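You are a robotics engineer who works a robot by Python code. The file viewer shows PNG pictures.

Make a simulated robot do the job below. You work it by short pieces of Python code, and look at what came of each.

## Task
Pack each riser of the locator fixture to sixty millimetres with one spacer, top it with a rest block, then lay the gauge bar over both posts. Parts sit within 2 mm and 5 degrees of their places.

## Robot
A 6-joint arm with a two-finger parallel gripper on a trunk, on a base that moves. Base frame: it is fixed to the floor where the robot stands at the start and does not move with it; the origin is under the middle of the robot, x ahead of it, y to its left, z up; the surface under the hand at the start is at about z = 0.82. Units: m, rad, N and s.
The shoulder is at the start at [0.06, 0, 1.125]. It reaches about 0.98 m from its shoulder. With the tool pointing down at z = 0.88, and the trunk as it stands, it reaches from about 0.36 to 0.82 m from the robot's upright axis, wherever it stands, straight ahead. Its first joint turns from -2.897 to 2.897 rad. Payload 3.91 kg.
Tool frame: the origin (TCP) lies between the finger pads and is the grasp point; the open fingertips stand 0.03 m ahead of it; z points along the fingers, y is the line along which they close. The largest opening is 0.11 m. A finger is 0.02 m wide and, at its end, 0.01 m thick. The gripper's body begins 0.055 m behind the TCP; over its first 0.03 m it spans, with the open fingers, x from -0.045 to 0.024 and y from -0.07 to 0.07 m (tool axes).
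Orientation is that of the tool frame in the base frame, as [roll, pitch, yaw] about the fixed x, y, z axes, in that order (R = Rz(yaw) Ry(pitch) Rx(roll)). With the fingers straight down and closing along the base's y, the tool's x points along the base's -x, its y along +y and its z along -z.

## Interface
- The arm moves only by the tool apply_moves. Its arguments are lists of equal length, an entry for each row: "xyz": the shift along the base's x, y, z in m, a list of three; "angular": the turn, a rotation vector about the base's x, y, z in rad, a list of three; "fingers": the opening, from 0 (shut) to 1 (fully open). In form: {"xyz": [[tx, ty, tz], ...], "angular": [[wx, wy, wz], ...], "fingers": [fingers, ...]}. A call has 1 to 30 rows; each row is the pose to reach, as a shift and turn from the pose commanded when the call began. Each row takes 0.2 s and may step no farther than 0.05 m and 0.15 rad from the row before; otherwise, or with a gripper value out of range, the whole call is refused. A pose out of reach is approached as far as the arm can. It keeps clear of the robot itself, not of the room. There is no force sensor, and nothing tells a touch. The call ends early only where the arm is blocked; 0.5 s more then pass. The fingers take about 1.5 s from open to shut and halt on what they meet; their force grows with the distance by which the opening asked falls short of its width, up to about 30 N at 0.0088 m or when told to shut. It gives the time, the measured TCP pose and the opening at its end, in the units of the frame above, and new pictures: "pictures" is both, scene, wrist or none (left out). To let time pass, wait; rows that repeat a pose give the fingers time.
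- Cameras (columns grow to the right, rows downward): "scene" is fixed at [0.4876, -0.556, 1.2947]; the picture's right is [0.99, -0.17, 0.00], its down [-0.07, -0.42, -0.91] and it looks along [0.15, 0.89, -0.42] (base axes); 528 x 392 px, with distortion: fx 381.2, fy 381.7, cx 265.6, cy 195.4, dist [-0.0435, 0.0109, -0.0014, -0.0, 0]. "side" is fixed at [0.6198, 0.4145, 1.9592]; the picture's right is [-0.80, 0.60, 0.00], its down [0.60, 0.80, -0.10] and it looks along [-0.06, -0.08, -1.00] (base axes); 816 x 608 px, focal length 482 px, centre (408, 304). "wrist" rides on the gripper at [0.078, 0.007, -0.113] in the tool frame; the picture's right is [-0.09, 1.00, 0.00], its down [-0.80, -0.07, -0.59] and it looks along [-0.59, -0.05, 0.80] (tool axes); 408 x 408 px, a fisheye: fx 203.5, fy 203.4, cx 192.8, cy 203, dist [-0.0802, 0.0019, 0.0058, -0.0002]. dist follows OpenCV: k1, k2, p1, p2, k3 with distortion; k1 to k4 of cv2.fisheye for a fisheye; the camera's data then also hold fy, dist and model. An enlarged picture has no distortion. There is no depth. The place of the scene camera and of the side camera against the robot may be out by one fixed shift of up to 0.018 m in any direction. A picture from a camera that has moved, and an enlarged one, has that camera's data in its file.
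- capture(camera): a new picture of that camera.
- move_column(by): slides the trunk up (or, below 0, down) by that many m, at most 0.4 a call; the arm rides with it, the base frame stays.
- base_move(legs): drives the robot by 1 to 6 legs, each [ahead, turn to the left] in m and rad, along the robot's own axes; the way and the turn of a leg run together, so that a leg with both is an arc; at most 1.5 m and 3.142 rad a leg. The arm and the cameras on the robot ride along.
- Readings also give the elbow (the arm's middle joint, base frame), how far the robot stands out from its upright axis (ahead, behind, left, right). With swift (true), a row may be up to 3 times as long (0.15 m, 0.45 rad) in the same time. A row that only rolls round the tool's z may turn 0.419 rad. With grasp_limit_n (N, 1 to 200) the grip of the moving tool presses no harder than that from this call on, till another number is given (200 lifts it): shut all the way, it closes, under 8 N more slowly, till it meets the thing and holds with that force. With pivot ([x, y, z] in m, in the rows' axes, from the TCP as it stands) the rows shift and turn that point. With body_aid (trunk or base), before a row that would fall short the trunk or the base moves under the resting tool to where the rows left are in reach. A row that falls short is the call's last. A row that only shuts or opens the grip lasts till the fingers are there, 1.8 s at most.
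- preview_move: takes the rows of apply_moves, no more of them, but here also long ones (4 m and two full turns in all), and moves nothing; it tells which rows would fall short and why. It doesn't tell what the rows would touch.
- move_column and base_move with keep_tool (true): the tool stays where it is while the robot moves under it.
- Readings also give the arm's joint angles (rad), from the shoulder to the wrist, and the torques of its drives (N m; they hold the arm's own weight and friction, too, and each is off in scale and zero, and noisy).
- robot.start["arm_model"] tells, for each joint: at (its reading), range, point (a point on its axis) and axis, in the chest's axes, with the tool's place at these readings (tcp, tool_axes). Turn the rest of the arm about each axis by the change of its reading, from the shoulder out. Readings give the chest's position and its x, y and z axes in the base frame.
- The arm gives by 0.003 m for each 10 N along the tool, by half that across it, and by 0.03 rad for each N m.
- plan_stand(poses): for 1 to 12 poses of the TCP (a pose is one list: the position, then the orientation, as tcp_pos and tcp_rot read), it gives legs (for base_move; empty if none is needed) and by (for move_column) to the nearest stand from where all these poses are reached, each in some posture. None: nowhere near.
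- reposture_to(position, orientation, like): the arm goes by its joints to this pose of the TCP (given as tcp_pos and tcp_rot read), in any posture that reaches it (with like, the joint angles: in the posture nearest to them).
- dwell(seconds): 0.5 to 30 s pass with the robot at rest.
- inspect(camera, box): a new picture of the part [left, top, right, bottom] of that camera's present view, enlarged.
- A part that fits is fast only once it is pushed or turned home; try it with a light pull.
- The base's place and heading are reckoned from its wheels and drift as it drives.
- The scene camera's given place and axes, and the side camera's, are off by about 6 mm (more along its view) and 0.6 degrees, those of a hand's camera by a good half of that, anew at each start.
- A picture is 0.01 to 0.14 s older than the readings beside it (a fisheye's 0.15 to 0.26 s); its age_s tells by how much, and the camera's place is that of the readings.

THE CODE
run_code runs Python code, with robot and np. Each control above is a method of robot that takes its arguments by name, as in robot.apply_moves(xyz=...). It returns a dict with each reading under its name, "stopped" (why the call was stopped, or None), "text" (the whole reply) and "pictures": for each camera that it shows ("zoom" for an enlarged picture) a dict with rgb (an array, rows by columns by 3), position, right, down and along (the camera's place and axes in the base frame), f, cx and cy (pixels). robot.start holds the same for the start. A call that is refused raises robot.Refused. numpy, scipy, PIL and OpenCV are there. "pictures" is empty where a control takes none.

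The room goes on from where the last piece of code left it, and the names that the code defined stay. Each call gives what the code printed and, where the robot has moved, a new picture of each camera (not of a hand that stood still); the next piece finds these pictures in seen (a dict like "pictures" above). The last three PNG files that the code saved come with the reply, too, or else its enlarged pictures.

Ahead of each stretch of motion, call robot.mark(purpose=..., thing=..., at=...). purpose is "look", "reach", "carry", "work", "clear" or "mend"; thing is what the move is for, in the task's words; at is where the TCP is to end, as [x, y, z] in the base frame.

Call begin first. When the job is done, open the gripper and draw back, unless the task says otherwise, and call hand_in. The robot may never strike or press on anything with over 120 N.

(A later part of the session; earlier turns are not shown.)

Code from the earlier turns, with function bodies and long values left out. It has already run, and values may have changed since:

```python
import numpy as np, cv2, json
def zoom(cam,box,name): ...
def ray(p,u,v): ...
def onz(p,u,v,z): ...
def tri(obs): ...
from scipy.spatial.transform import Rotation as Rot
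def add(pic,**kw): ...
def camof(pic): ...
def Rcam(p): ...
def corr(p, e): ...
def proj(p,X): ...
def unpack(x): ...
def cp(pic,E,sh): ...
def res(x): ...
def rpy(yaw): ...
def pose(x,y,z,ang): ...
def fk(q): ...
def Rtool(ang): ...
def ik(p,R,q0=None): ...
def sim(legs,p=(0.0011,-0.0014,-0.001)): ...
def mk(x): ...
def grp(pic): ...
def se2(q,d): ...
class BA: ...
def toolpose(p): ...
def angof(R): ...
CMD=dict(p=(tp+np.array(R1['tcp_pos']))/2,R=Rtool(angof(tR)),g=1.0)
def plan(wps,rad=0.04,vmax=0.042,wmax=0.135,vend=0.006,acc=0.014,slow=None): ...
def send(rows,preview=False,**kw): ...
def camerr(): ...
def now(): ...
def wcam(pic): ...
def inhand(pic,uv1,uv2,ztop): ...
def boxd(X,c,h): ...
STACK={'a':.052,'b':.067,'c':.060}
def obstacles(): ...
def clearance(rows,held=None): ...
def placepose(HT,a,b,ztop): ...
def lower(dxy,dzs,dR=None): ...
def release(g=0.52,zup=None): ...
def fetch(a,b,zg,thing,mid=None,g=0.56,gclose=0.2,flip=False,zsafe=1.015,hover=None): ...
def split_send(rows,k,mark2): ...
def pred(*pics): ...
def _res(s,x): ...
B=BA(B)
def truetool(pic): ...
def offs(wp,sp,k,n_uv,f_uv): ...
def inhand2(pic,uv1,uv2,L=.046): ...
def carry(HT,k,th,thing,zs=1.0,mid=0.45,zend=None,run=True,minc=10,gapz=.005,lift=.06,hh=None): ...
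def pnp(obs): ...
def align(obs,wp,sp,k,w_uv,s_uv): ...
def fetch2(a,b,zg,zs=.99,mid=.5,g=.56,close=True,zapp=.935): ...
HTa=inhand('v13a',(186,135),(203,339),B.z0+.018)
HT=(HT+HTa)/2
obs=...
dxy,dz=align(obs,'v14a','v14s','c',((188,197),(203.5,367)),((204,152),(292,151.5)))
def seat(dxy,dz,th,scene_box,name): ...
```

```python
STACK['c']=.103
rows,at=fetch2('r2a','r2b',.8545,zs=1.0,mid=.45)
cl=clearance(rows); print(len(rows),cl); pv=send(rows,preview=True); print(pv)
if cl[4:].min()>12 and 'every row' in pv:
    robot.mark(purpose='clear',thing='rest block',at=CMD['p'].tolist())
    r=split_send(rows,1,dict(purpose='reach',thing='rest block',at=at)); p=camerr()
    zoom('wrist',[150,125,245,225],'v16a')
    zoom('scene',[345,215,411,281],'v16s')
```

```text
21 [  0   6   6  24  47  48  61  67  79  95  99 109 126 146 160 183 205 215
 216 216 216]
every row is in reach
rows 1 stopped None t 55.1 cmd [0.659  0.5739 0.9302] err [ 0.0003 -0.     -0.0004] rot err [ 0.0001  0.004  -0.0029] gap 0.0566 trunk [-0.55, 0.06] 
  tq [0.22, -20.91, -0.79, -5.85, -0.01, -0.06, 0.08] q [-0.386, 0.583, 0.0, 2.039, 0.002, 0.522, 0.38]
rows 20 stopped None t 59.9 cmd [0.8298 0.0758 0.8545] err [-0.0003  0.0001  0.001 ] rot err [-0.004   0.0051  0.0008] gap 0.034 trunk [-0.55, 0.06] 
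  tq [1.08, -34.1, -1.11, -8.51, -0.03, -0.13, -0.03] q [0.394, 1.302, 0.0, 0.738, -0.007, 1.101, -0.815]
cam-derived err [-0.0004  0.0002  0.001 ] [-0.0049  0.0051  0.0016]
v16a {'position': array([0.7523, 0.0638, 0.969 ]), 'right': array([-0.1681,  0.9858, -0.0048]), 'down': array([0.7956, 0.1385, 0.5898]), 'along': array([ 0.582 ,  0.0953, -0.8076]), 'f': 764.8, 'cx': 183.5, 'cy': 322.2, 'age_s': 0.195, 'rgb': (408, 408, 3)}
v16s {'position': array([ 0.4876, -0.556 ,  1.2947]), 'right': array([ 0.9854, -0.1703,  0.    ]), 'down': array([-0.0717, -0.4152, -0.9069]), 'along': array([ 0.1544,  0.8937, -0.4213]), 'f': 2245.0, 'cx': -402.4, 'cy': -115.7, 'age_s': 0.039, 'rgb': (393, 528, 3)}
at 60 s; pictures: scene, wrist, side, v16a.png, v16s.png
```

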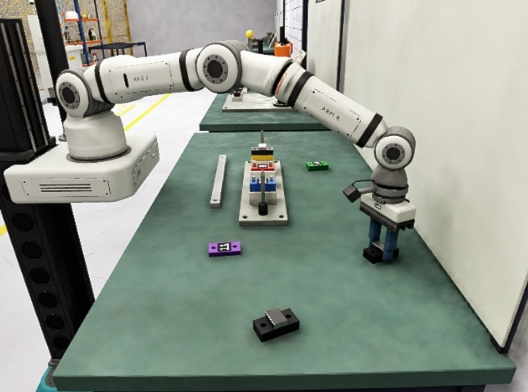

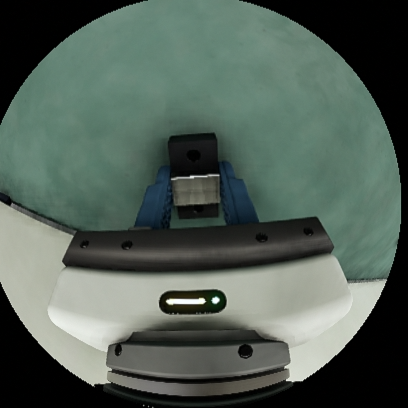

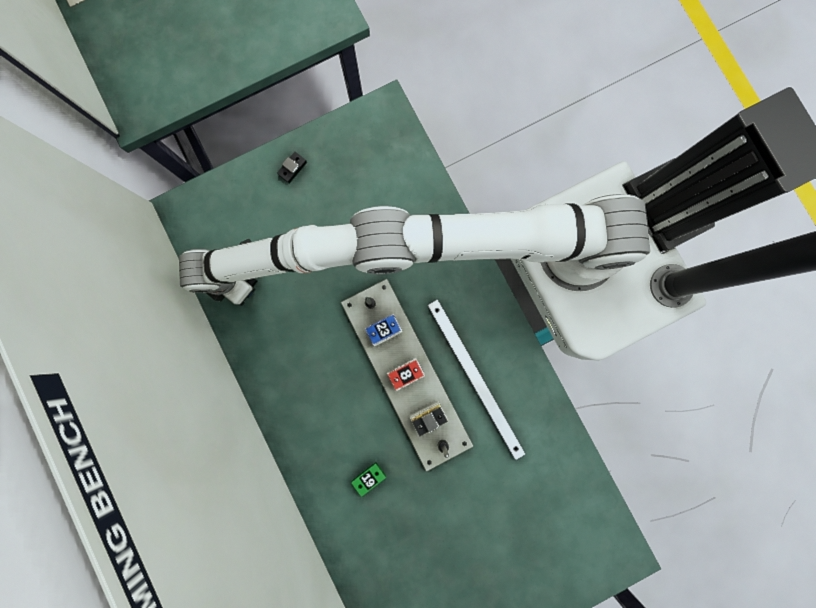

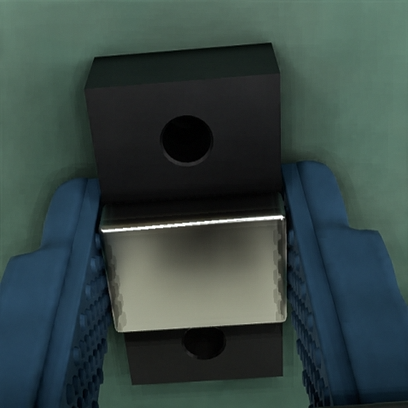

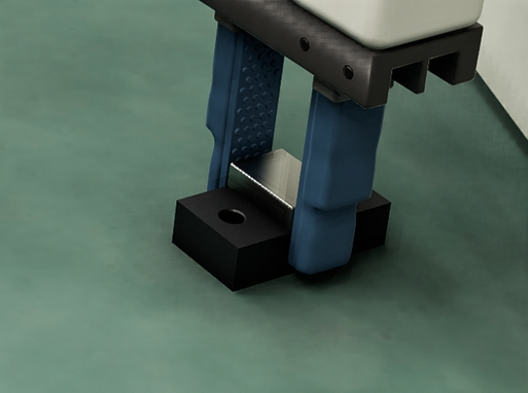

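```python
HTa=inhand('v16a',(186.5,140.5),(203.5,342),B.z0+.018)
HT=inhand2('v16a',(186.5,140.5),(203.5,342))
HT=(HT+HTa)/2
r=carry(HT,'b',.018,'rest block',zs=1.0,mid=.45,lift=.06,zend=.931,minc=15)
zoom('wrist',[150,105,245,220],'v17a')
zoom('scene',[232,125,298,191],'v17s')
zoom('wrist',[60,155,125,215],'v17c')
```

```text
holes world [array([0.8089, 0.0708, 0.8369]), array([0.8539, 0.0823, 0.8369])] len 0.046503238744891505 
 tool [array([0.021 , 0.0002, 0.0188]), array([-0.0255, -0.0001,  0.0185])] mid [-0.0023  0.0001  0.0186] yaw -0.3654940923496541
holes world [array([0.8083, 0.0707, 0.8383]), array([0.8529, 0.0821, 0.8383])] len 0.04600000000000014 
 tool [array([0.0216, 0.0003, 0.0174]), array([-0.0244, -0.    ,  0.0171])] mid [-0.0014  0.0001  0.0172] yaw -0.3654940923496739
[0.6395 0.466  0.9486] -9.224367269578583 [216 214 195 169 148 135 105  83  66  55  53  55  43  20   9   1]
rows 16 stopped None t 63.6 cmd [0.6395 0.466  0.9486] err [-0.0013 -0.0006  0.0007] rot err [-0.0029  0.0045 -0.0016] gap 0.034 trunk [-0.55, 0.06] 
  tq [0.2, -21.52, -0.86, -6.42, -0.04, -0.05, 0.03] q [-0.152, 0.496, 0.0, 2.133, -0.005, 0.515, 0.152]
cam-derived err [-0.0011  0.0008  0.001 ] [-0.0028  0.0031 -0.0014]
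v17a {'position': array([0.5627, 0.4871, 1.0628]), 'right': array([ 0.2483,  0.9686, -0.0043]), 'down': array([ 0.7809, -0.1975,  0.5926]), 'along': array([ 0.5732, -0.1505, -0.8055]), 'f': 638.1, 'cx': 186.1, 'cy': 352.7, 'age_s': 0.22, 'rgb': (408, 408, 3)}
v17s {'position': array([ 0.4876, -0.556 ,  1.2947]), 'right': array([ 0.9854, -0.1703,  0.    ]), 'down': array([-0.0717, -0.4152, -0.9069]), 'along': array([ 0.1544,  0.8937, -0.4213]), 'f': 2267.8, 'cx': 267.4, 'cy': 418.6, 'age_s': 0.03, 'rgb': (393, 528, 3)}
v17c {'position': array([0.5627, 0.4871, 1.0628]), 'right': array([ 0.2483,  0.9686, -0.0043]), 'down': array([ 0.7809, -0.1975,  0.5926]), 'along': array([ 0.5732, -0.1505, -0.8055]), 'f': 849.1, 'cx': 704.8, 'cy': 300.3, 'age_s': 0.22, 'rgb': (408, 408, 3)}
at 64 s; pictures: scene, wrist, side, v17a.png, v17s.png, v17c.png
```

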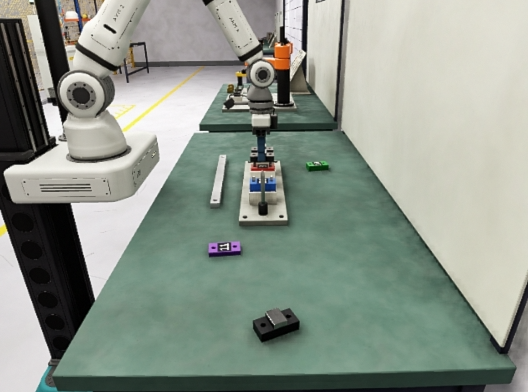

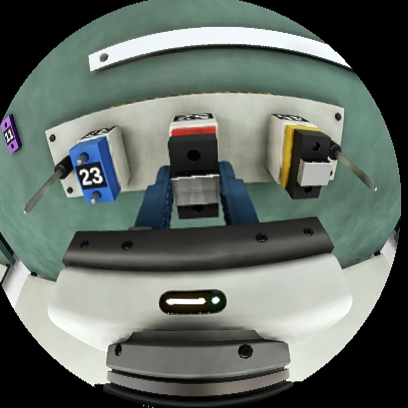

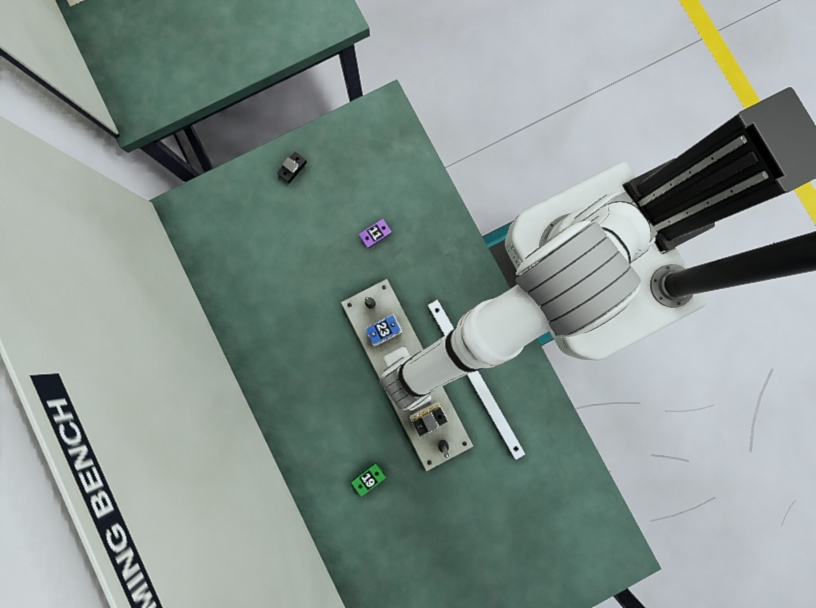

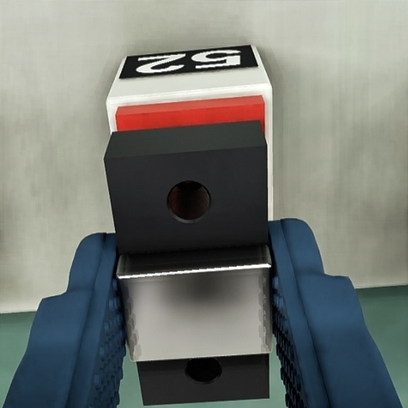

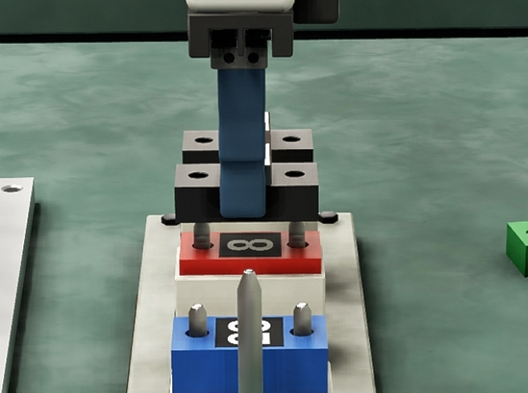

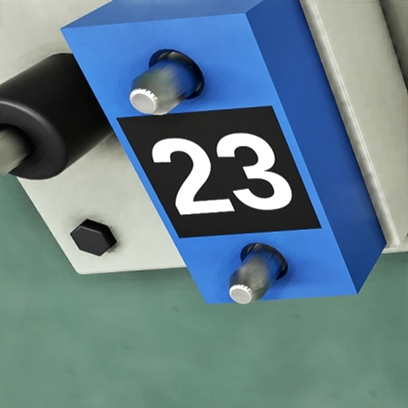

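```python
zoom('wrist',[320,100,390,200],'v17b')
pred('v17b','v17c')
```

```text
v17b {'position': array([0.5627, 0.4871, 1.0628]), 'right': array([ 0.2483,  0.9686, -0.0043]), 'down': array([ 0.7809, -0.1975,  0.5926]), 'along': array([ 0.5732, -0.1505, -0.8055]), 'f': 191.9, 'cx': -3.6, 'cy': 411.3, 'age_s': 0.22, 'rgb': (408, 408, 3)}
v17b {'B3': [158.2, 375.4], 'B4': [195.5, 292.7], 'P2': [269.1, 390.9], 'b_f': [0.7, 401.9], 'bar2': [364.1, 117.4], 'c_f': [117.6, 394.0], 'c_n': [134.3, 344.4], 'red1': [213.1, 368.1], 'red2': [252.1, 364.1]}
v17c {'B1': [91.3, 236.6], 'a_f': [239.4, 292.2], 'a_n': [143.2, 100.3]}
at 64 s; pictures: v17b.png
```

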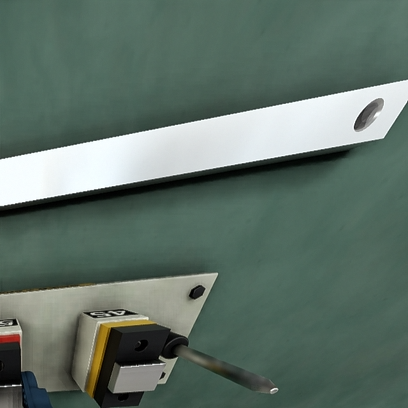

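```python
obs=[('v17b','B4',198,292),('v17b','P2',273.5,391),('v17c','a_n',143.5,101),('v17c','a_f',240,294),('v17c','B1',90,238)]
dxy,dz=align(obs,'v17a','v17s','b',((188.5,202),(203.5,369)),((198,175),(294,173.5))); print(dxy,dz)
if np.linalg.norm(dxy)<.0025: r=seat(dxy,dz,.018,[232,125,298,191],'v18')
```

```text
pnp [ 0.0002  0.0005  0.0004 -0.001  -0.0004  0.0014] max resid px 0.7163975023786406
b_n wrist n,t,z [-0.001  -0.0005  0.0229] scene n,z [-0.0012  0.0228]
b_f wrist n,t,z [-0.0008 -0.0003  0.0229] scene n,z [-0.0012  0.023 ]
[-0.0011 -0.0002] 0.022873824427846523
rows 6 stopped None t 64.9 cmd [0.6407 0.4662 0.9294] err [-0.0008  0.0006  0.0018] rot err [-0.0027  0.0055  0.0004] gap 0.034 trunk [-0.55, 0.06] 
  tq [-1.35, -18.12, -0.81, -5.69, 0.47, -0.26, 0.06] q [-0.155, 0.539, 0.0, 2.131, -0.005, 0.476, 0.154]
cam-derived err [-0.0022  0.0005  0.0017] [-0.0015  0.0056  0.0008]
v18s {'position': array([ 0.4876, -0.556 ,  1.2947]), 'right': array([ 0.9854, -0.1703,  0.    ]), 'down': array([-0.0717, -0.4152, -0.9069]), 'along': array([ 0.1544,  0.8937, -0.4213]), 'f': 2267.8, 'cx': 267.4, 'cy': 418.6, 'age_s': 0.05, 'rgb': (393, 528, 3)}
v18a {'position': array([0.563 , 0.4867, 1.0445]), 'right': array([ 0.2462,  0.9692, -0.0036]), 'down': array([ 0.7828, -0.1966,  0.5904]), 'along': array([ 0.5716, -0.1482, -0.8071]), 'f': 638.1, 'cx': 186.1, 'cy': 352.7, 'age_s': 0.206, 'rgb': (408, 408, 3)}
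at 65 s; pictures: scene, wrist, side, v18s.png, v18a.png
```

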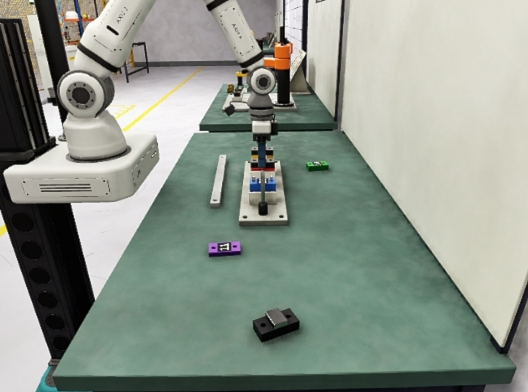

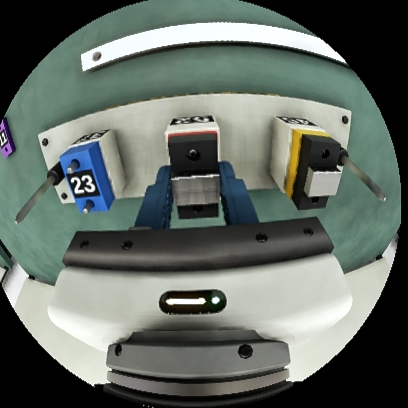

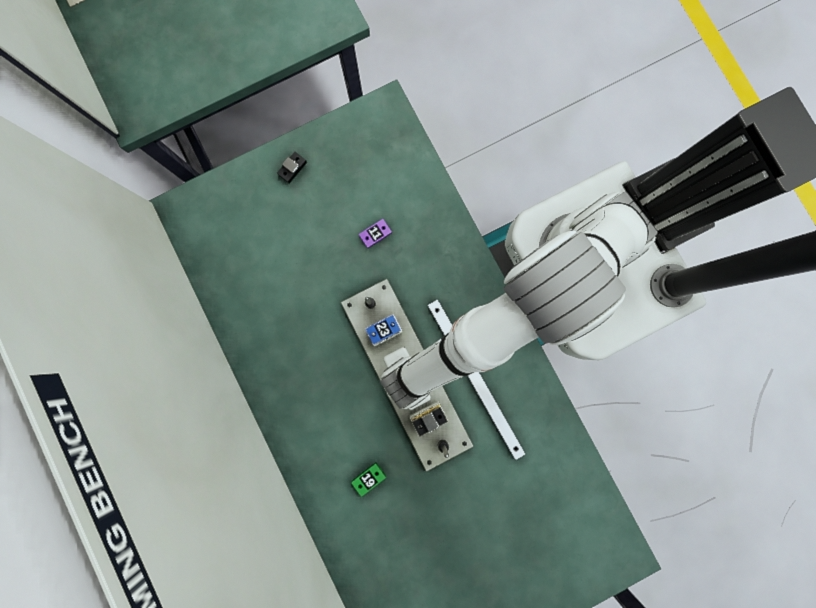

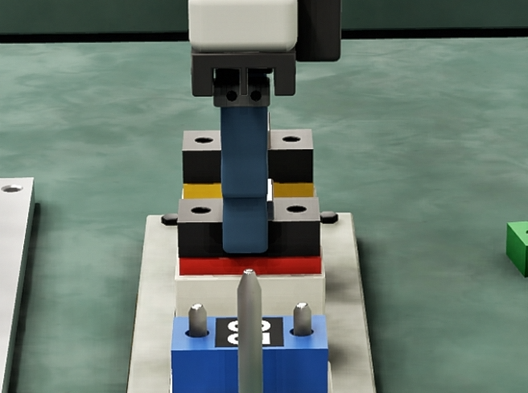

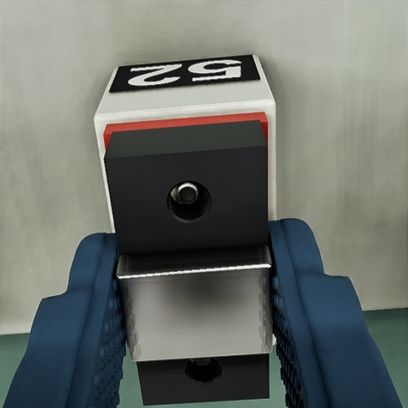

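```python
STACK['b']=.103
rows,at=fetch2('r1a','r1b',.8545,zs=1.012,mid=.48)
cl=clearance(rows); print(len(rows),cl); pv=send(rows,preview=True); print(pv)
if cl[4:].min()>15 and 'every row' in pv:
    robot.mark(purpose='clear',thing='rest block',at=CMD['p'].tolist())
    r=split_send(rows,1,dict(purpose='reach',thing='rest block',at=at)); p=camerr()
    zoom('wrist',[150,125,245,225],'v19a')
    zoom('side',[355,322,457,424],'v19t')
    zoom('side',[405,275,507,377],'v19u')
```

```text
22 [  0   6   6  26  55  51  27  26  26  26  48  83 121 145 173 205 239 269
 283 284 284 284]
every row is in reach
rows 1 stopped None t 65.7 cmd [0.6407 0.4662 0.9294] err [-0.0009 -0.0002 -0.0003] rot err [-0.0008  0.0052  0.0004] gap 0.057 trunk [-0.55, 0.06] 
  tq [0.57, -20.9, -0.89, -5.01, -0.05, -0.19, 0.0] q [-0.155, 0.545, 0.0, 2.131, -0.003, 0.471, 0.154]
rows 21 stopped None t 70.9 cmd [ 0.5682 -0.0902  0.8545] err [ 0.0002 -0.0014 -0.001 ] rot err [ 0.0001  0.0021 -0.0028] gap 0.0339 trunk [-0.55, 0.06] 
  tq [0.26, -32.29, -0.96, -7.42, -0.11, -0.21, 0.09] q [0.827, 1.087, 0.0, 1.215, -0.003, 0.84, -1.248]
cam-derived err [-0.0015 -0.     -0.0022] [ 0.0009  0.0026 -0.0054]
v19a {'position': array([ 0.4894, -0.1029,  0.9655]), 'right': array([-0.1656,  0.9862,  0.0005]), 'down': array([0.7944, 0.1331, 0.5925]), 'along': array([ 0.5844,  0.0985, -0.8055]), 'f': 764.8, 'cx': 183.5, 'cy': 322.2, 'age_s': 0.219, 'rgb': (408, 408, 3)}
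v19t {'position': array([0.6198, 0.4145, 1.9592]), 'right': array([-0.8014,  0.5982,  0.    ]), 'down': array([ 0.5954,  0.7976, -0.0963]), 'along': array([-0.0576, -0.0772, -0.9954]), 'f': 2873.0, 'cx': 419.9, 'cy': -107.3, 'age_s': 0.031, 'rgb': (608, 816, 3)}
v19u {'position': array([0.6198, 0.4145, 1.9592]), 'right': array([-0.8014,  0.5982,  0.    ]), 'down': array([ 0.5954,  0.7976, -0.0963]), 'along': array([-0.0576, -0.0772, -0.9954]), 'f': 2873.0, 'cx': 121.9, 'cy': 172.9, 'age_s': 0.031, 'rgb': (608, 816, 3)}
at 71 s; pictures: scene, wrist, side, v19a.png, v19t.png, v19u.png
```

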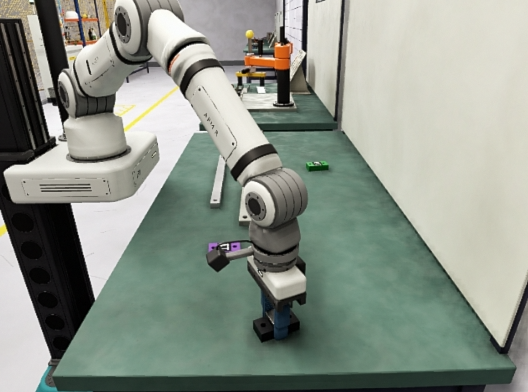

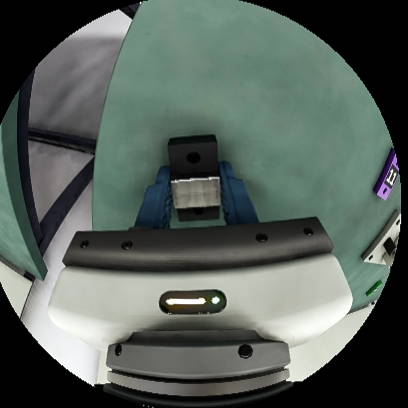

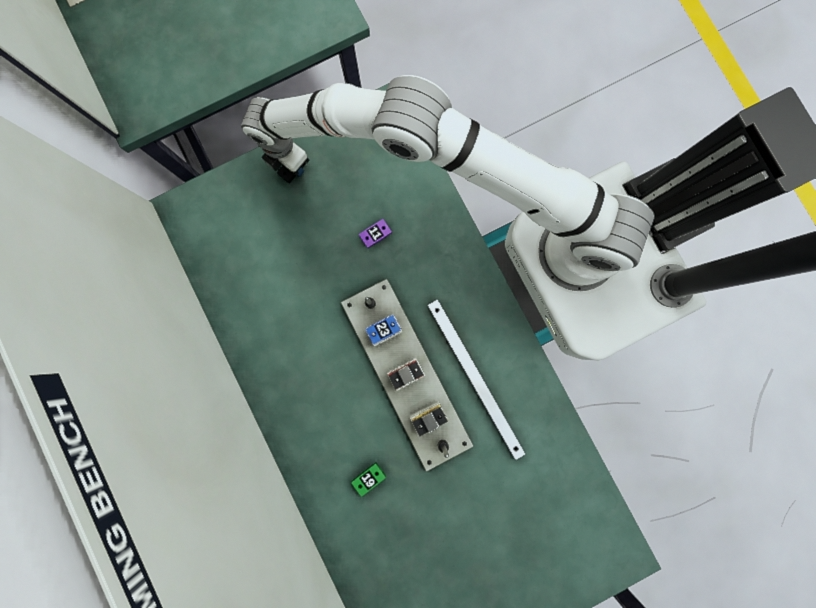

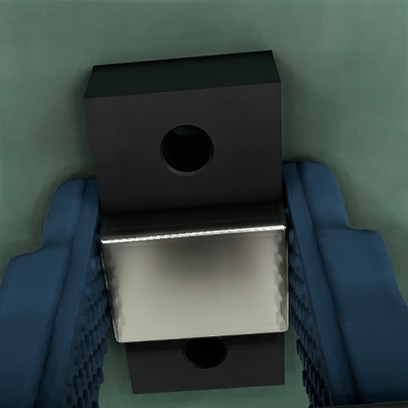

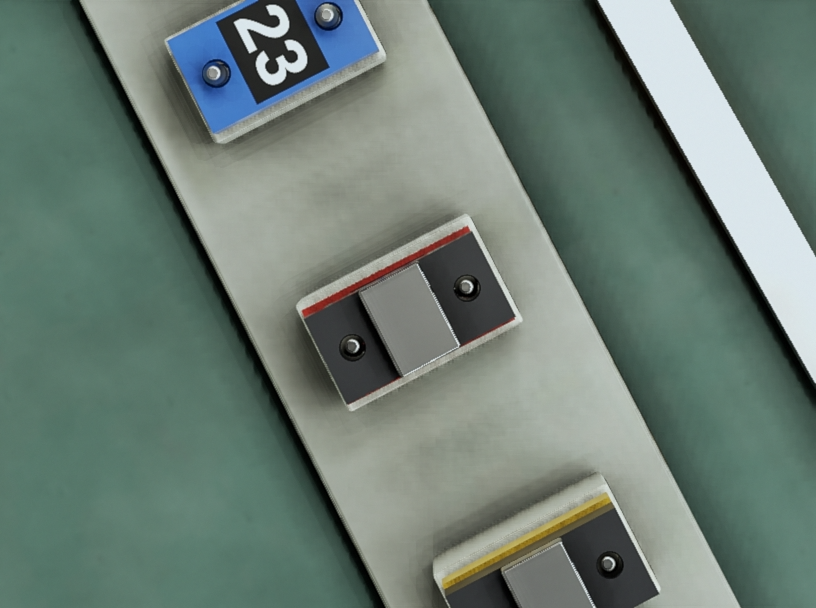

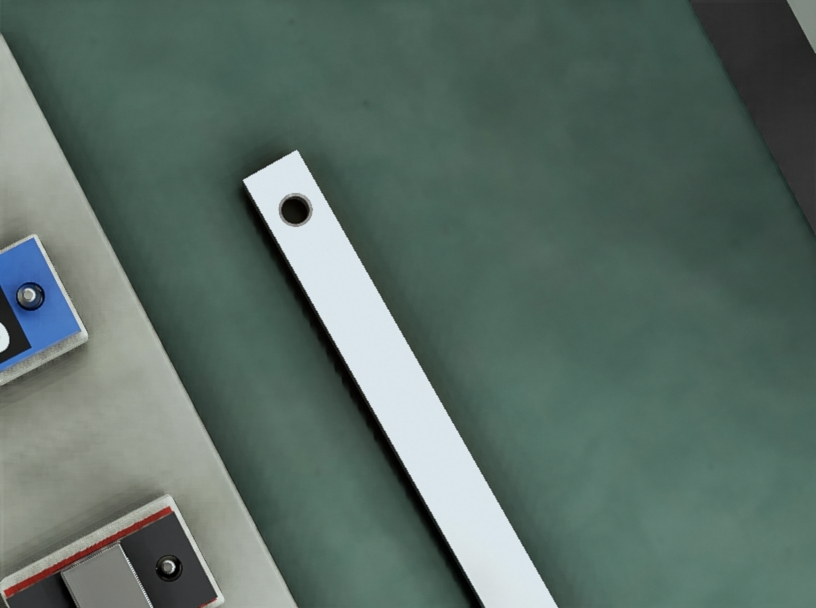

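```python
HTa=inhand('v19a',(187,150),(205,350),B.z0+.018)
HT=inhand2('v19a',(187,150),(205,350))
HT=(HT+HTa)/2
r=carry(HT,'a',.018,'rest block',zs=1.017,mid=.45,lift=.06,zend=.929,minc=15)
zoom('wrist',[150,105,245,220],'v20a')
zoom('scene',[232,140,298,206],'v20s')
zoom('wrist',[90,100,160,210],'v20b')
pred('v20b')
```

```text
holes world [array([ 0.5467, -0.0951,  0.8369]), array([ 0.5911, -0.0836,  0.8369])] len 0.045867176373001396 
 tool [array([0.0206, 0.0003, 0.0155]), array([-0.0253,  0.0002,  0.0154])] mid [-0.0023  0.0002  0.0154] yaw -0.08578810603614702
holes world [array([ 0.5469, -0.0951,  0.8365]), array([ 0.5914, -0.0836,  0.8365])] len 0.04600000000000002 
 tool [array([0.0204, 0.0002, 0.0158]), array([-0.0256,  0.0002,  0.0157])] mid [-0.0026  0.0002  0.0158] yaw -0.08578810603613998
[0.6209 0.3576 0.9463] -9.593801889758254 [284 281 261 230 200 176 157 132  94  58  32  28  27  28  21   9   1]
rows 17 stopped None t 74.7 cmd [0.6209 0.3576 0.9463] err [-0.0002 -0.0013 -0.0002] rot err [0.0004 0.006  0.0029] gap 0.0339 trunk [-0.55, 0.06] 
  tq [-0.51, -20.5, -0.97, -6.07, -0.07, -0.11, 0.1] q [0.101, 0.499, 0.0, 2.14, -0.003, 0.506, -0.099]
cam-derived err [-0.0006  0.0005 -0.0002] [0.0004 0.0055 0.0043]
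v20a {'position': array([0.5449, 0.378 , 1.0596]), 'right': array([ 0.2491,  0.9685, -0.0018]), 'down': array([ 0.7822, -0.2   ,  0.5901]), 'along': array([ 0.5711, -0.1484, -0.8073]), 'f': 638.1, 'cx': 186.1, 'cy': 352.7, 'age_s': 0.195, 'rgb': (408, 408, 3)}
v20s {'position': array([ 0.4876, -0.556 ,  1.2947]), 'right': array([ 0.9854, -0.1703,  0.    ]), 'down': array([-0.0717, -0.4152, -0.9069]), 'along': array([ 0.1544,  0.8937, -0.4213]), 'f': 2270.7, 'cx': 267.4, 'cy': 329.7, 'age_s': 0.038, 'rgb': (393, 528, 3)}
v20b {'position': array([0.5449, 0.378 , 1.0596]), 'right': array([ 0.2491,  0.9685, -0.0018]), 'down': array([ 0.7822, -0.2   ,  0.5901]), 'along': array([ 0.5711, -0.1484, -0.8073]), 'f': 587.1, 'cx': 443.8, 'cy': 385.0, 'age_s': 0.195, 'rgb': (408, 408, 3)}
v20b {'B1': [254.5, 329.1], 'B2': [182.6, 106.5], 'P1': [158.1, 404.6]}
at 75 s; pictures: scene, wrist, side, v20a.png, v20s.png, v20b.png
```

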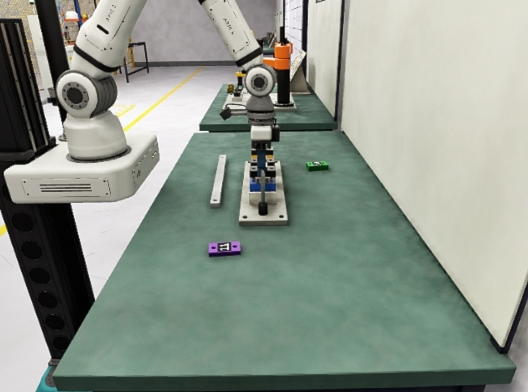

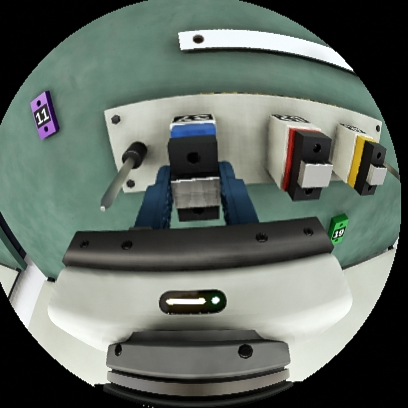

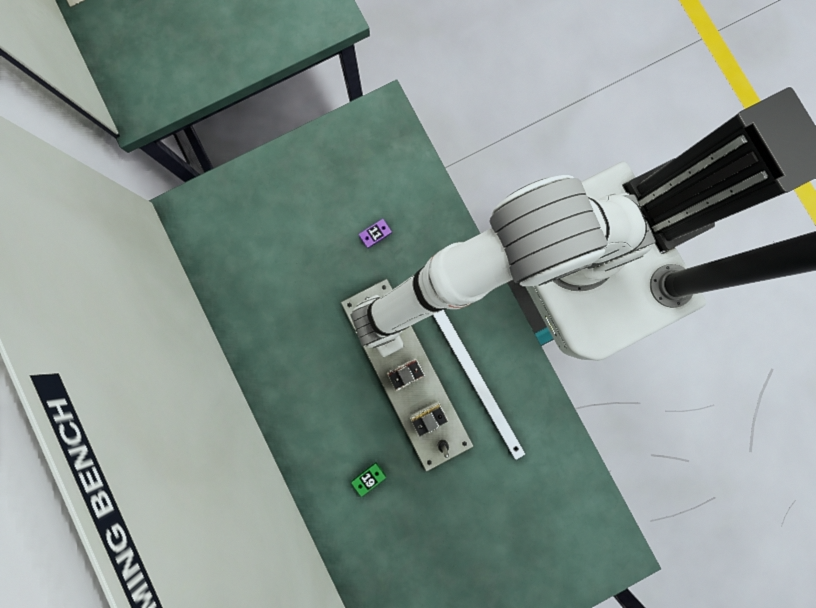

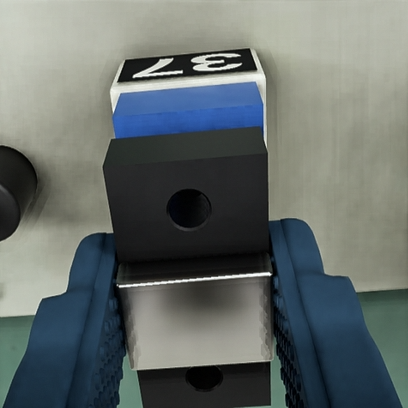

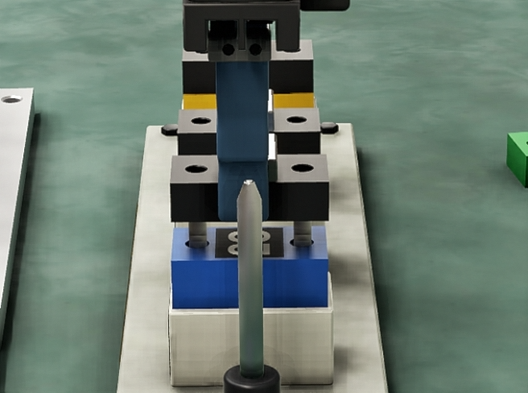

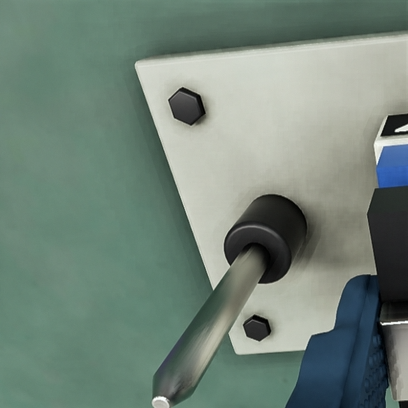

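```python
obs=[('v20b','B2',185,105.5),('v20b','B1',256,328.5),('v20b','P1',160.5,403)]
dxy,dz=align(obs,'v20a','v20s','a',((188.5,209.5),(204,377)),((196.5,168.5),(302.5,168))); print(dxy,dz)
if np.linalg.norm(dxy)<.0025: r=seat(dxy,dz,.018,[232,140,298,206],'v21')
```

```text
pnp [ 0.0002 -0.0003 -0.0004 -0.0006  0.0004 -0.    ] max resid px 0.46351313402055894
a_n wrist n,t,z [-0.0004 -0.0005  0.0233] scene n,z [0.0002 0.0222]
a_f wrist n,t,z [-0.0005 -0.0002  0.0233] scene n,z [-0.      0.0218]
[-0.0002 -0.0003] 0.022028504017113537
rows 6 stopped None t 76.2 cmd [0.6211 0.3579 0.928 ] err [ 0.0007 -0.0015  0.0008] rot err [-0.0034  0.0016 -0.0051] gap 0.0339 trunk [-0.55, 0.06] 
  tq [0.36, -19.77, -0.93, -4.5, 0.05, 0.46, 0.08] q [0.099, 0.536, 0.0, 2.147, -0.003, 0.461, -0.093]
cam-derived err [-0.001   0.0002  0.0022] [-0.001   0.0017 -0.0035]
v21s {'position': array([ 0.4876, -0.556 ,  1.2947]), 'right': array([ 0.9854, -0.1703,  0.    ]), 'down': array([-0.0717, -0.4152, -0.9069]), 'along': array([ 0.1544,  0.8937, -0.4213]), 'f': 2270.7, 'cx': 267.4, 'cy': 329.7, 'age_s': 0.024, 'rgb': (393, 528, 3)}
v21a {'position': array([0.5443, 0.3788, 1.0433]), 'right': array([ 0.2565,  0.9665, -0.0022]), 'down': array([ 0.7783, -0.2053,  0.5934]), 'along': array([ 0.5731, -0.154 , -0.8049]), 'f': 638.1, 'cx': 186.1, 'cy': 352.7, 'age_s': 0.214, 'rgb': (408, 408, 3)}
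at 76 s; pictures: scene, wrist, side, v21s.png, v21a.png
```

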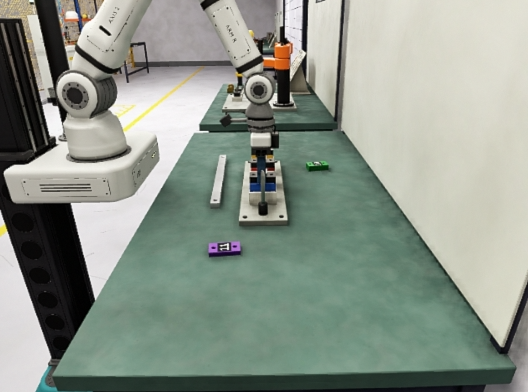

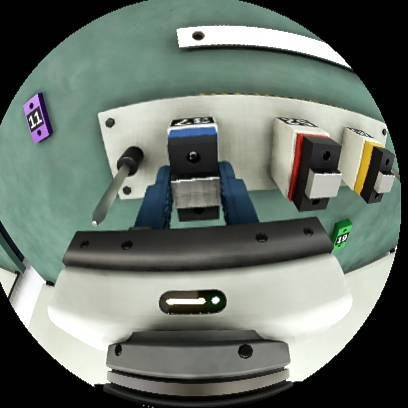

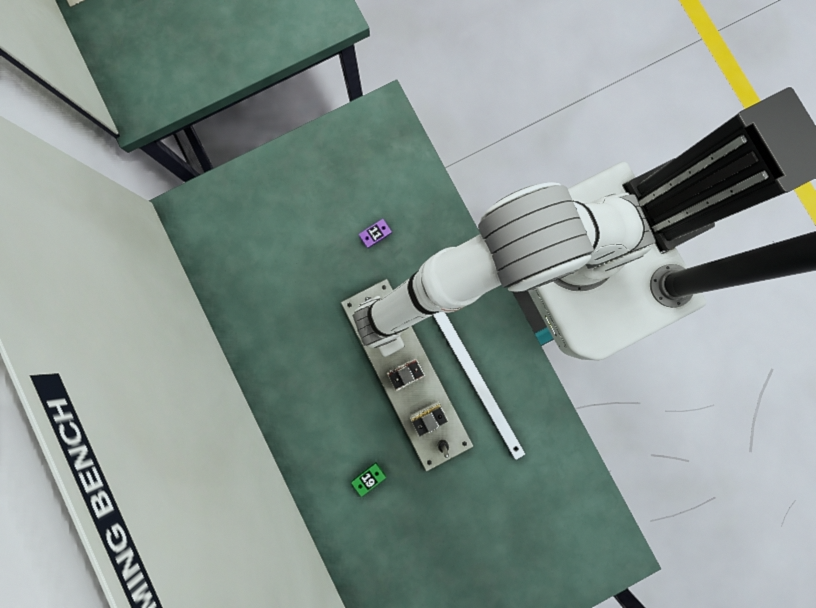

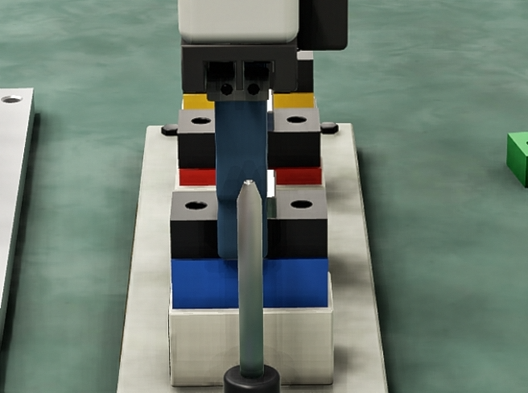

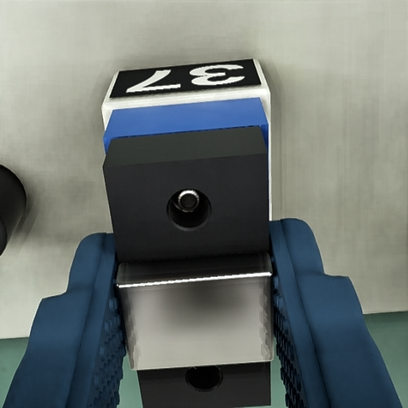

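```python
STACK['a']=.103
c,an,_=B.pair('bar1','bar2'); p0=CMD['p'].copy(); g0=CMD['g']; CMD['g']=.52; a0=angof(CMD['R'])
rows=plan([(np.r_[p0[:2],1.0],CMD['R'],.52),(np.r_[p0[:2]*.4+c[:2]*.6,1.0],Rtool(a0+(an-a0)*.6),.47),(np.r_[c[:2],.96],Rtool(an),.44),(np.r_[c[:2],.8535],Rtool(an),.44)],rad=[.03,.05,.045],slow=(.008,.008))
CMD['g']=g0; rows=np.vstack([np.r_[p0,0,0,0,.52],rows,rows[-1]]); rows[-1,6]=0.05
cl=clearance(rows); print(len(rows),cl); pv=send(rows,preview=True); print(pv)
if cl[4:].min()>12 and 'every row' in pv:
    robot.mark(purpose='clear',thing='rest block',at=CMD['p'].tolist())
    r=split_send(rows,1,dict(purpose='reach',thing='gauge bar',at=[c[0],c[1],.8535])); p=camerr()
    zoom('wrist',[140,110,250,230],'v22a')
    zoom('side',[385,270,487,372],'v22t')
    zoom('side',[430,410,532,512],'v22u')
```

```text
20 [ 0  6  6 23 43 48 48 48 48 45 43 43 44 52 54 43 22 20 20 20]
every row is in reach
rows 1 stopped None t 76.9 cmd [0.6211 0.3579 0.928 ] err [-0.0012 -0.0007  0.0009] rot err [-0.0034  0.0016 -0.0051] gap 0.0572 trunk [-0.55, 0.06] 
  tq [0.36, -19.15, -0.87, -5.18, -0.07, -0.18, 0.09] q [0.099, 0.538, 0.0, 2.149, -0.002, 0.459, -0.094]
rows 19 stopped None t 81.8 cmd [0.5205 0.5708 0.8535] err [-0.0011  0.0004  0.0016] rot err [-0.0033 -0.0022 -0.0016] gap 0.0235 trunk [-0.55, 0.06] 
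  tq [0.26, -17.94, -0.76, -1.71, 0.08, 0.01, 0.02] q [-0.471, 0.632, 0.0, 2.431, -0.059, 0.079, -1.075]
cam-derived err [-0.0012  0.0012  0.0011] [-0.0026 -0.0022 -0.0017]
v22a {'position': array([0.5014, 0.4957, 0.9678]), 'right': array([-0.9757,  0.2191, -0.0035]), 'down': array([0.1744, 0.7862, 0.5928]), 'along': array([ 0.1326,  0.5778, -0.8053]), 'f': 618.1, 'cx': 195.5, 'cy': 322.5, 'age_s': 0.21, 'rgb': (408, 408, 3)}
v22t {'position': array([0.6198, 0.4145, 1.9592]), 'right': array([-0.8014,  0.5982,  0.    ]), 'down': array([ 0.5954,  0.7976, -0.0963]), 'along': array([-0.0576, -0.0772, -0.9954]), 'f': 2873.0, 'cx': 241.1, 'cy': 202.7, 'age_s': 0.021, 'rgb': (608, 816, 3)}
v22u {'position': array([0.6198, 0.4145, 1.9592]), 'right': array([-0.8014,  0.5982,  0.    ]), 'down': array([ 0.5954,  0.7976, -0.0963]), 'along': array([-0.0576, -0.0772, -0.9954]), 'f': 2873.0, 'cx': -27.1, 'cy': -631.8, 'age_s': 0.021, 'rgb': (608, 816, 3)}
at 82 s; pictures: scene, wrist, side, v22a.png, v22t.png, v22u.png
```

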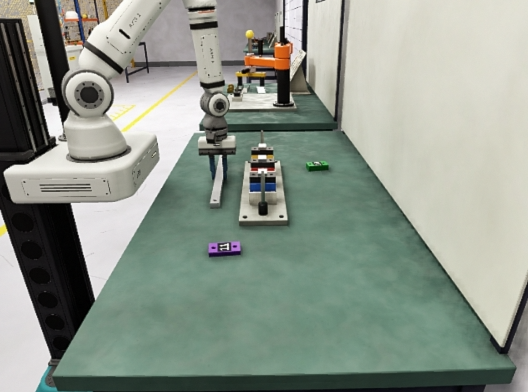

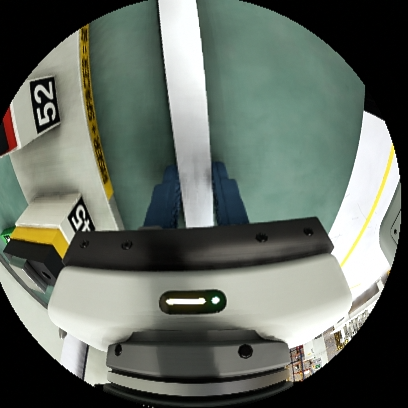

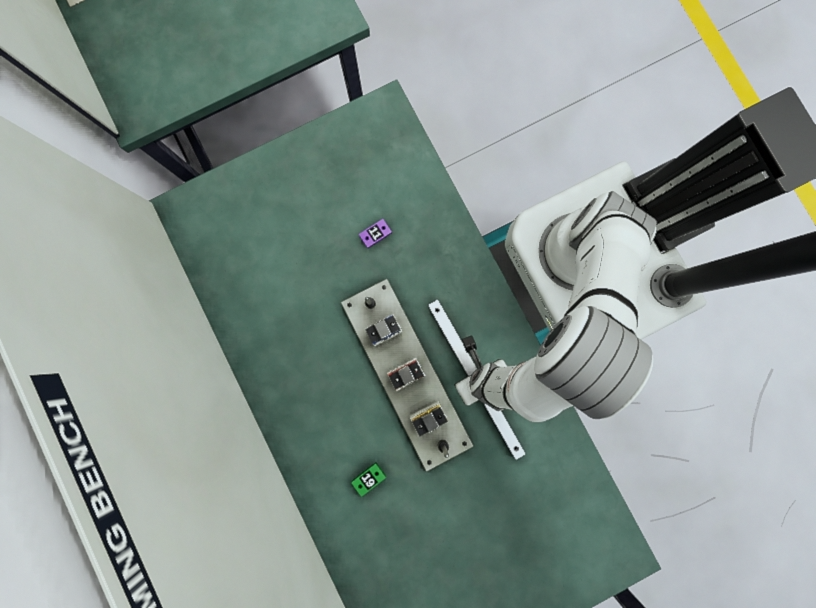

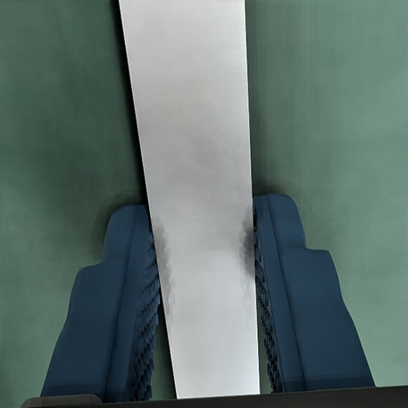

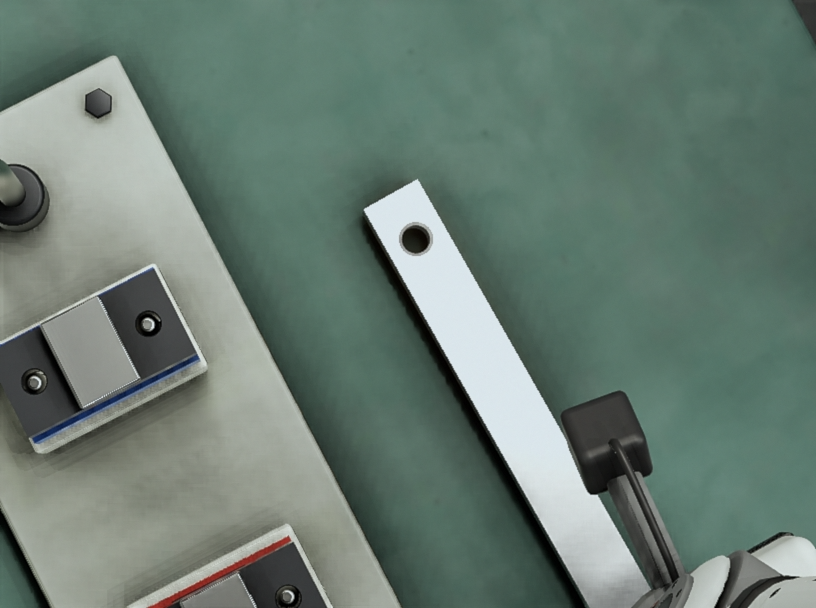

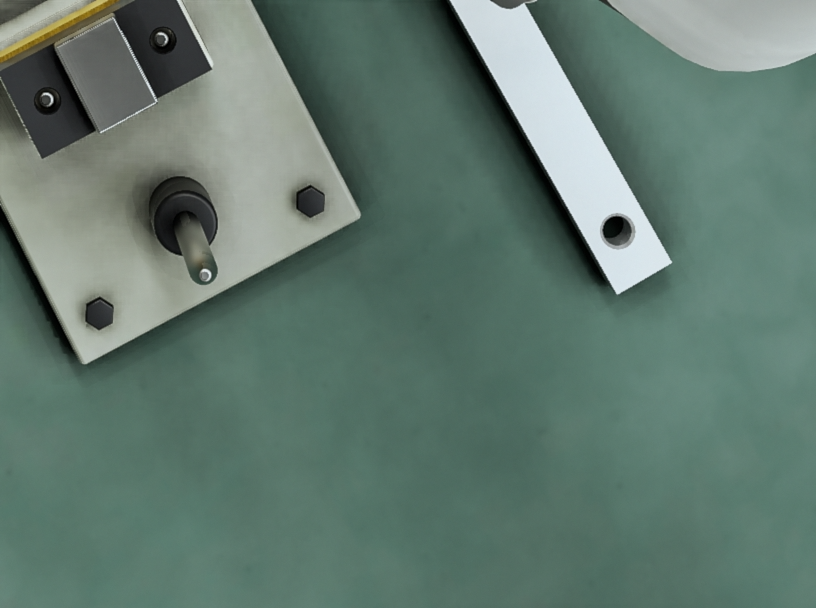

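```python
h1=onz(B.cam('v22t'),415.5,239,B.P['bar1'][2]); h2=onz(B.cam('v22u'),618,231,B.P['bar1'][2])
tp,tR=now(); tp=(tp+np.array(r['tcp_pos']))/2; tR=Rot.from_matrix([tR,Rot.from_euler('xyz',r['tcp_rot']).as_matrix()]).mean().as_matrix()
HT=np.array([tR.T@(h-tp) for h in(h1,h2)]); print(h1,h2,HT)
ph,Rh=placepose(HT,'P1','P2',B.P['P1'][2]+.007+.016); print(ph,angof(Rh))
p0=CMD['p'].copy(); g=CMD['g']; zs=ph[2]+.03
rows=plan([(np.r_[p0[:2],zs],CMD['R'],g),(np.r_[ph[:2],zs],Rh,g),(ph,Rh,g)],rad=[.05,.025],vmax=.032,acc=.009,slow=(.010,.007))
cl=clearance(rows,(HT.mean(0)+[0,0,.008],[.2,.012,.008])); print(cl)
if cl[:-4].min()>15:
    robot.mark(purpose='carry',thing='gauge bar',at=[ph[0],ph[1],.9575])
    r=send(rows); camerr()
    zoom('side',[335,262,437,364],'v23t')
    zoom('side',[395,400,497,502],'v23u')
    zoom('scene',[232,120,298,186],'v23s')
```

```text
[0.4967 0.3923 0.8344] [0.5433 0.7494 0.8344] [[ 0.1807 -0.0012  0.0209]
 [-0.1794 -0.0002  0.02  ]]
[0.6408 0.4666 0.9941] 80.3843438819004
[20 20 31 55 76 80 85 73 52 35 29 17  9  2]
rows 14 stopped None t 85.1 cmd [0.6408 0.4666 0.9941] err [-0.0024 -0.0011  0.0002] rot err [-0.0062 -0.0006 -0.0014] gap 0.0235 trunk [-0.55, 0.06] 
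  tq [0.55, -20.66, -0.92, -7.15, 0.0, -0.04, -0.03] q [-0.155, 0.405, 0.0, 2.115, -0.01, 0.621, -1.407]
cam-derived err [-0.0014 -0.0006  0.0002] [-0.0038  0.0007 -0.002 ]
v23t {'position': array([0.6198, 0.4145, 1.9592]), 'right': array([-0.8014,  0.5982,  0.    ]), 'down': array([ 0.5954,  0.7976, -0.0963]), 'along': array([-0.0576, -0.0772, -0.9954]), 'f': 2873.0, 'cx': 539.1, 'cy': 250.4, 'age_s': 0.029, 'rgb': (608, 816, 3)}
v23u {'position': array([0.6198, 0.4145, 1.9592]), 'right': array([-0.8014,  0.5982,  0.    ]), 'down': array([ 0.5954,  0.7976, -0.0963]), 'along': array([-0.0576, -0.0772, -0.9954]), 'f': 2873.0, 'cx': 181.5, 'cy': -572.2, 'age_s': 0.029, 'rgb': (608, 816, 3)}
v23s {'position': array([ 0.4876, -0.556 ,  1.2947]), 'right': array([ 0.9854, -0.1703,  0.    ]), 'down': array([-0.0717, -0.4152, -0.9069]), 'along': array([ 0.1544,  0.8937, -0.4213]), 'f': 2267.8, 'cx': 267.4, 'cy': 448.5, 'age_s': 0.028, 'rgb': (393, 528, 3)}
at 85 s; pictures: scene, wrist, side, v23t.png, v23u.png, v23s.png
```

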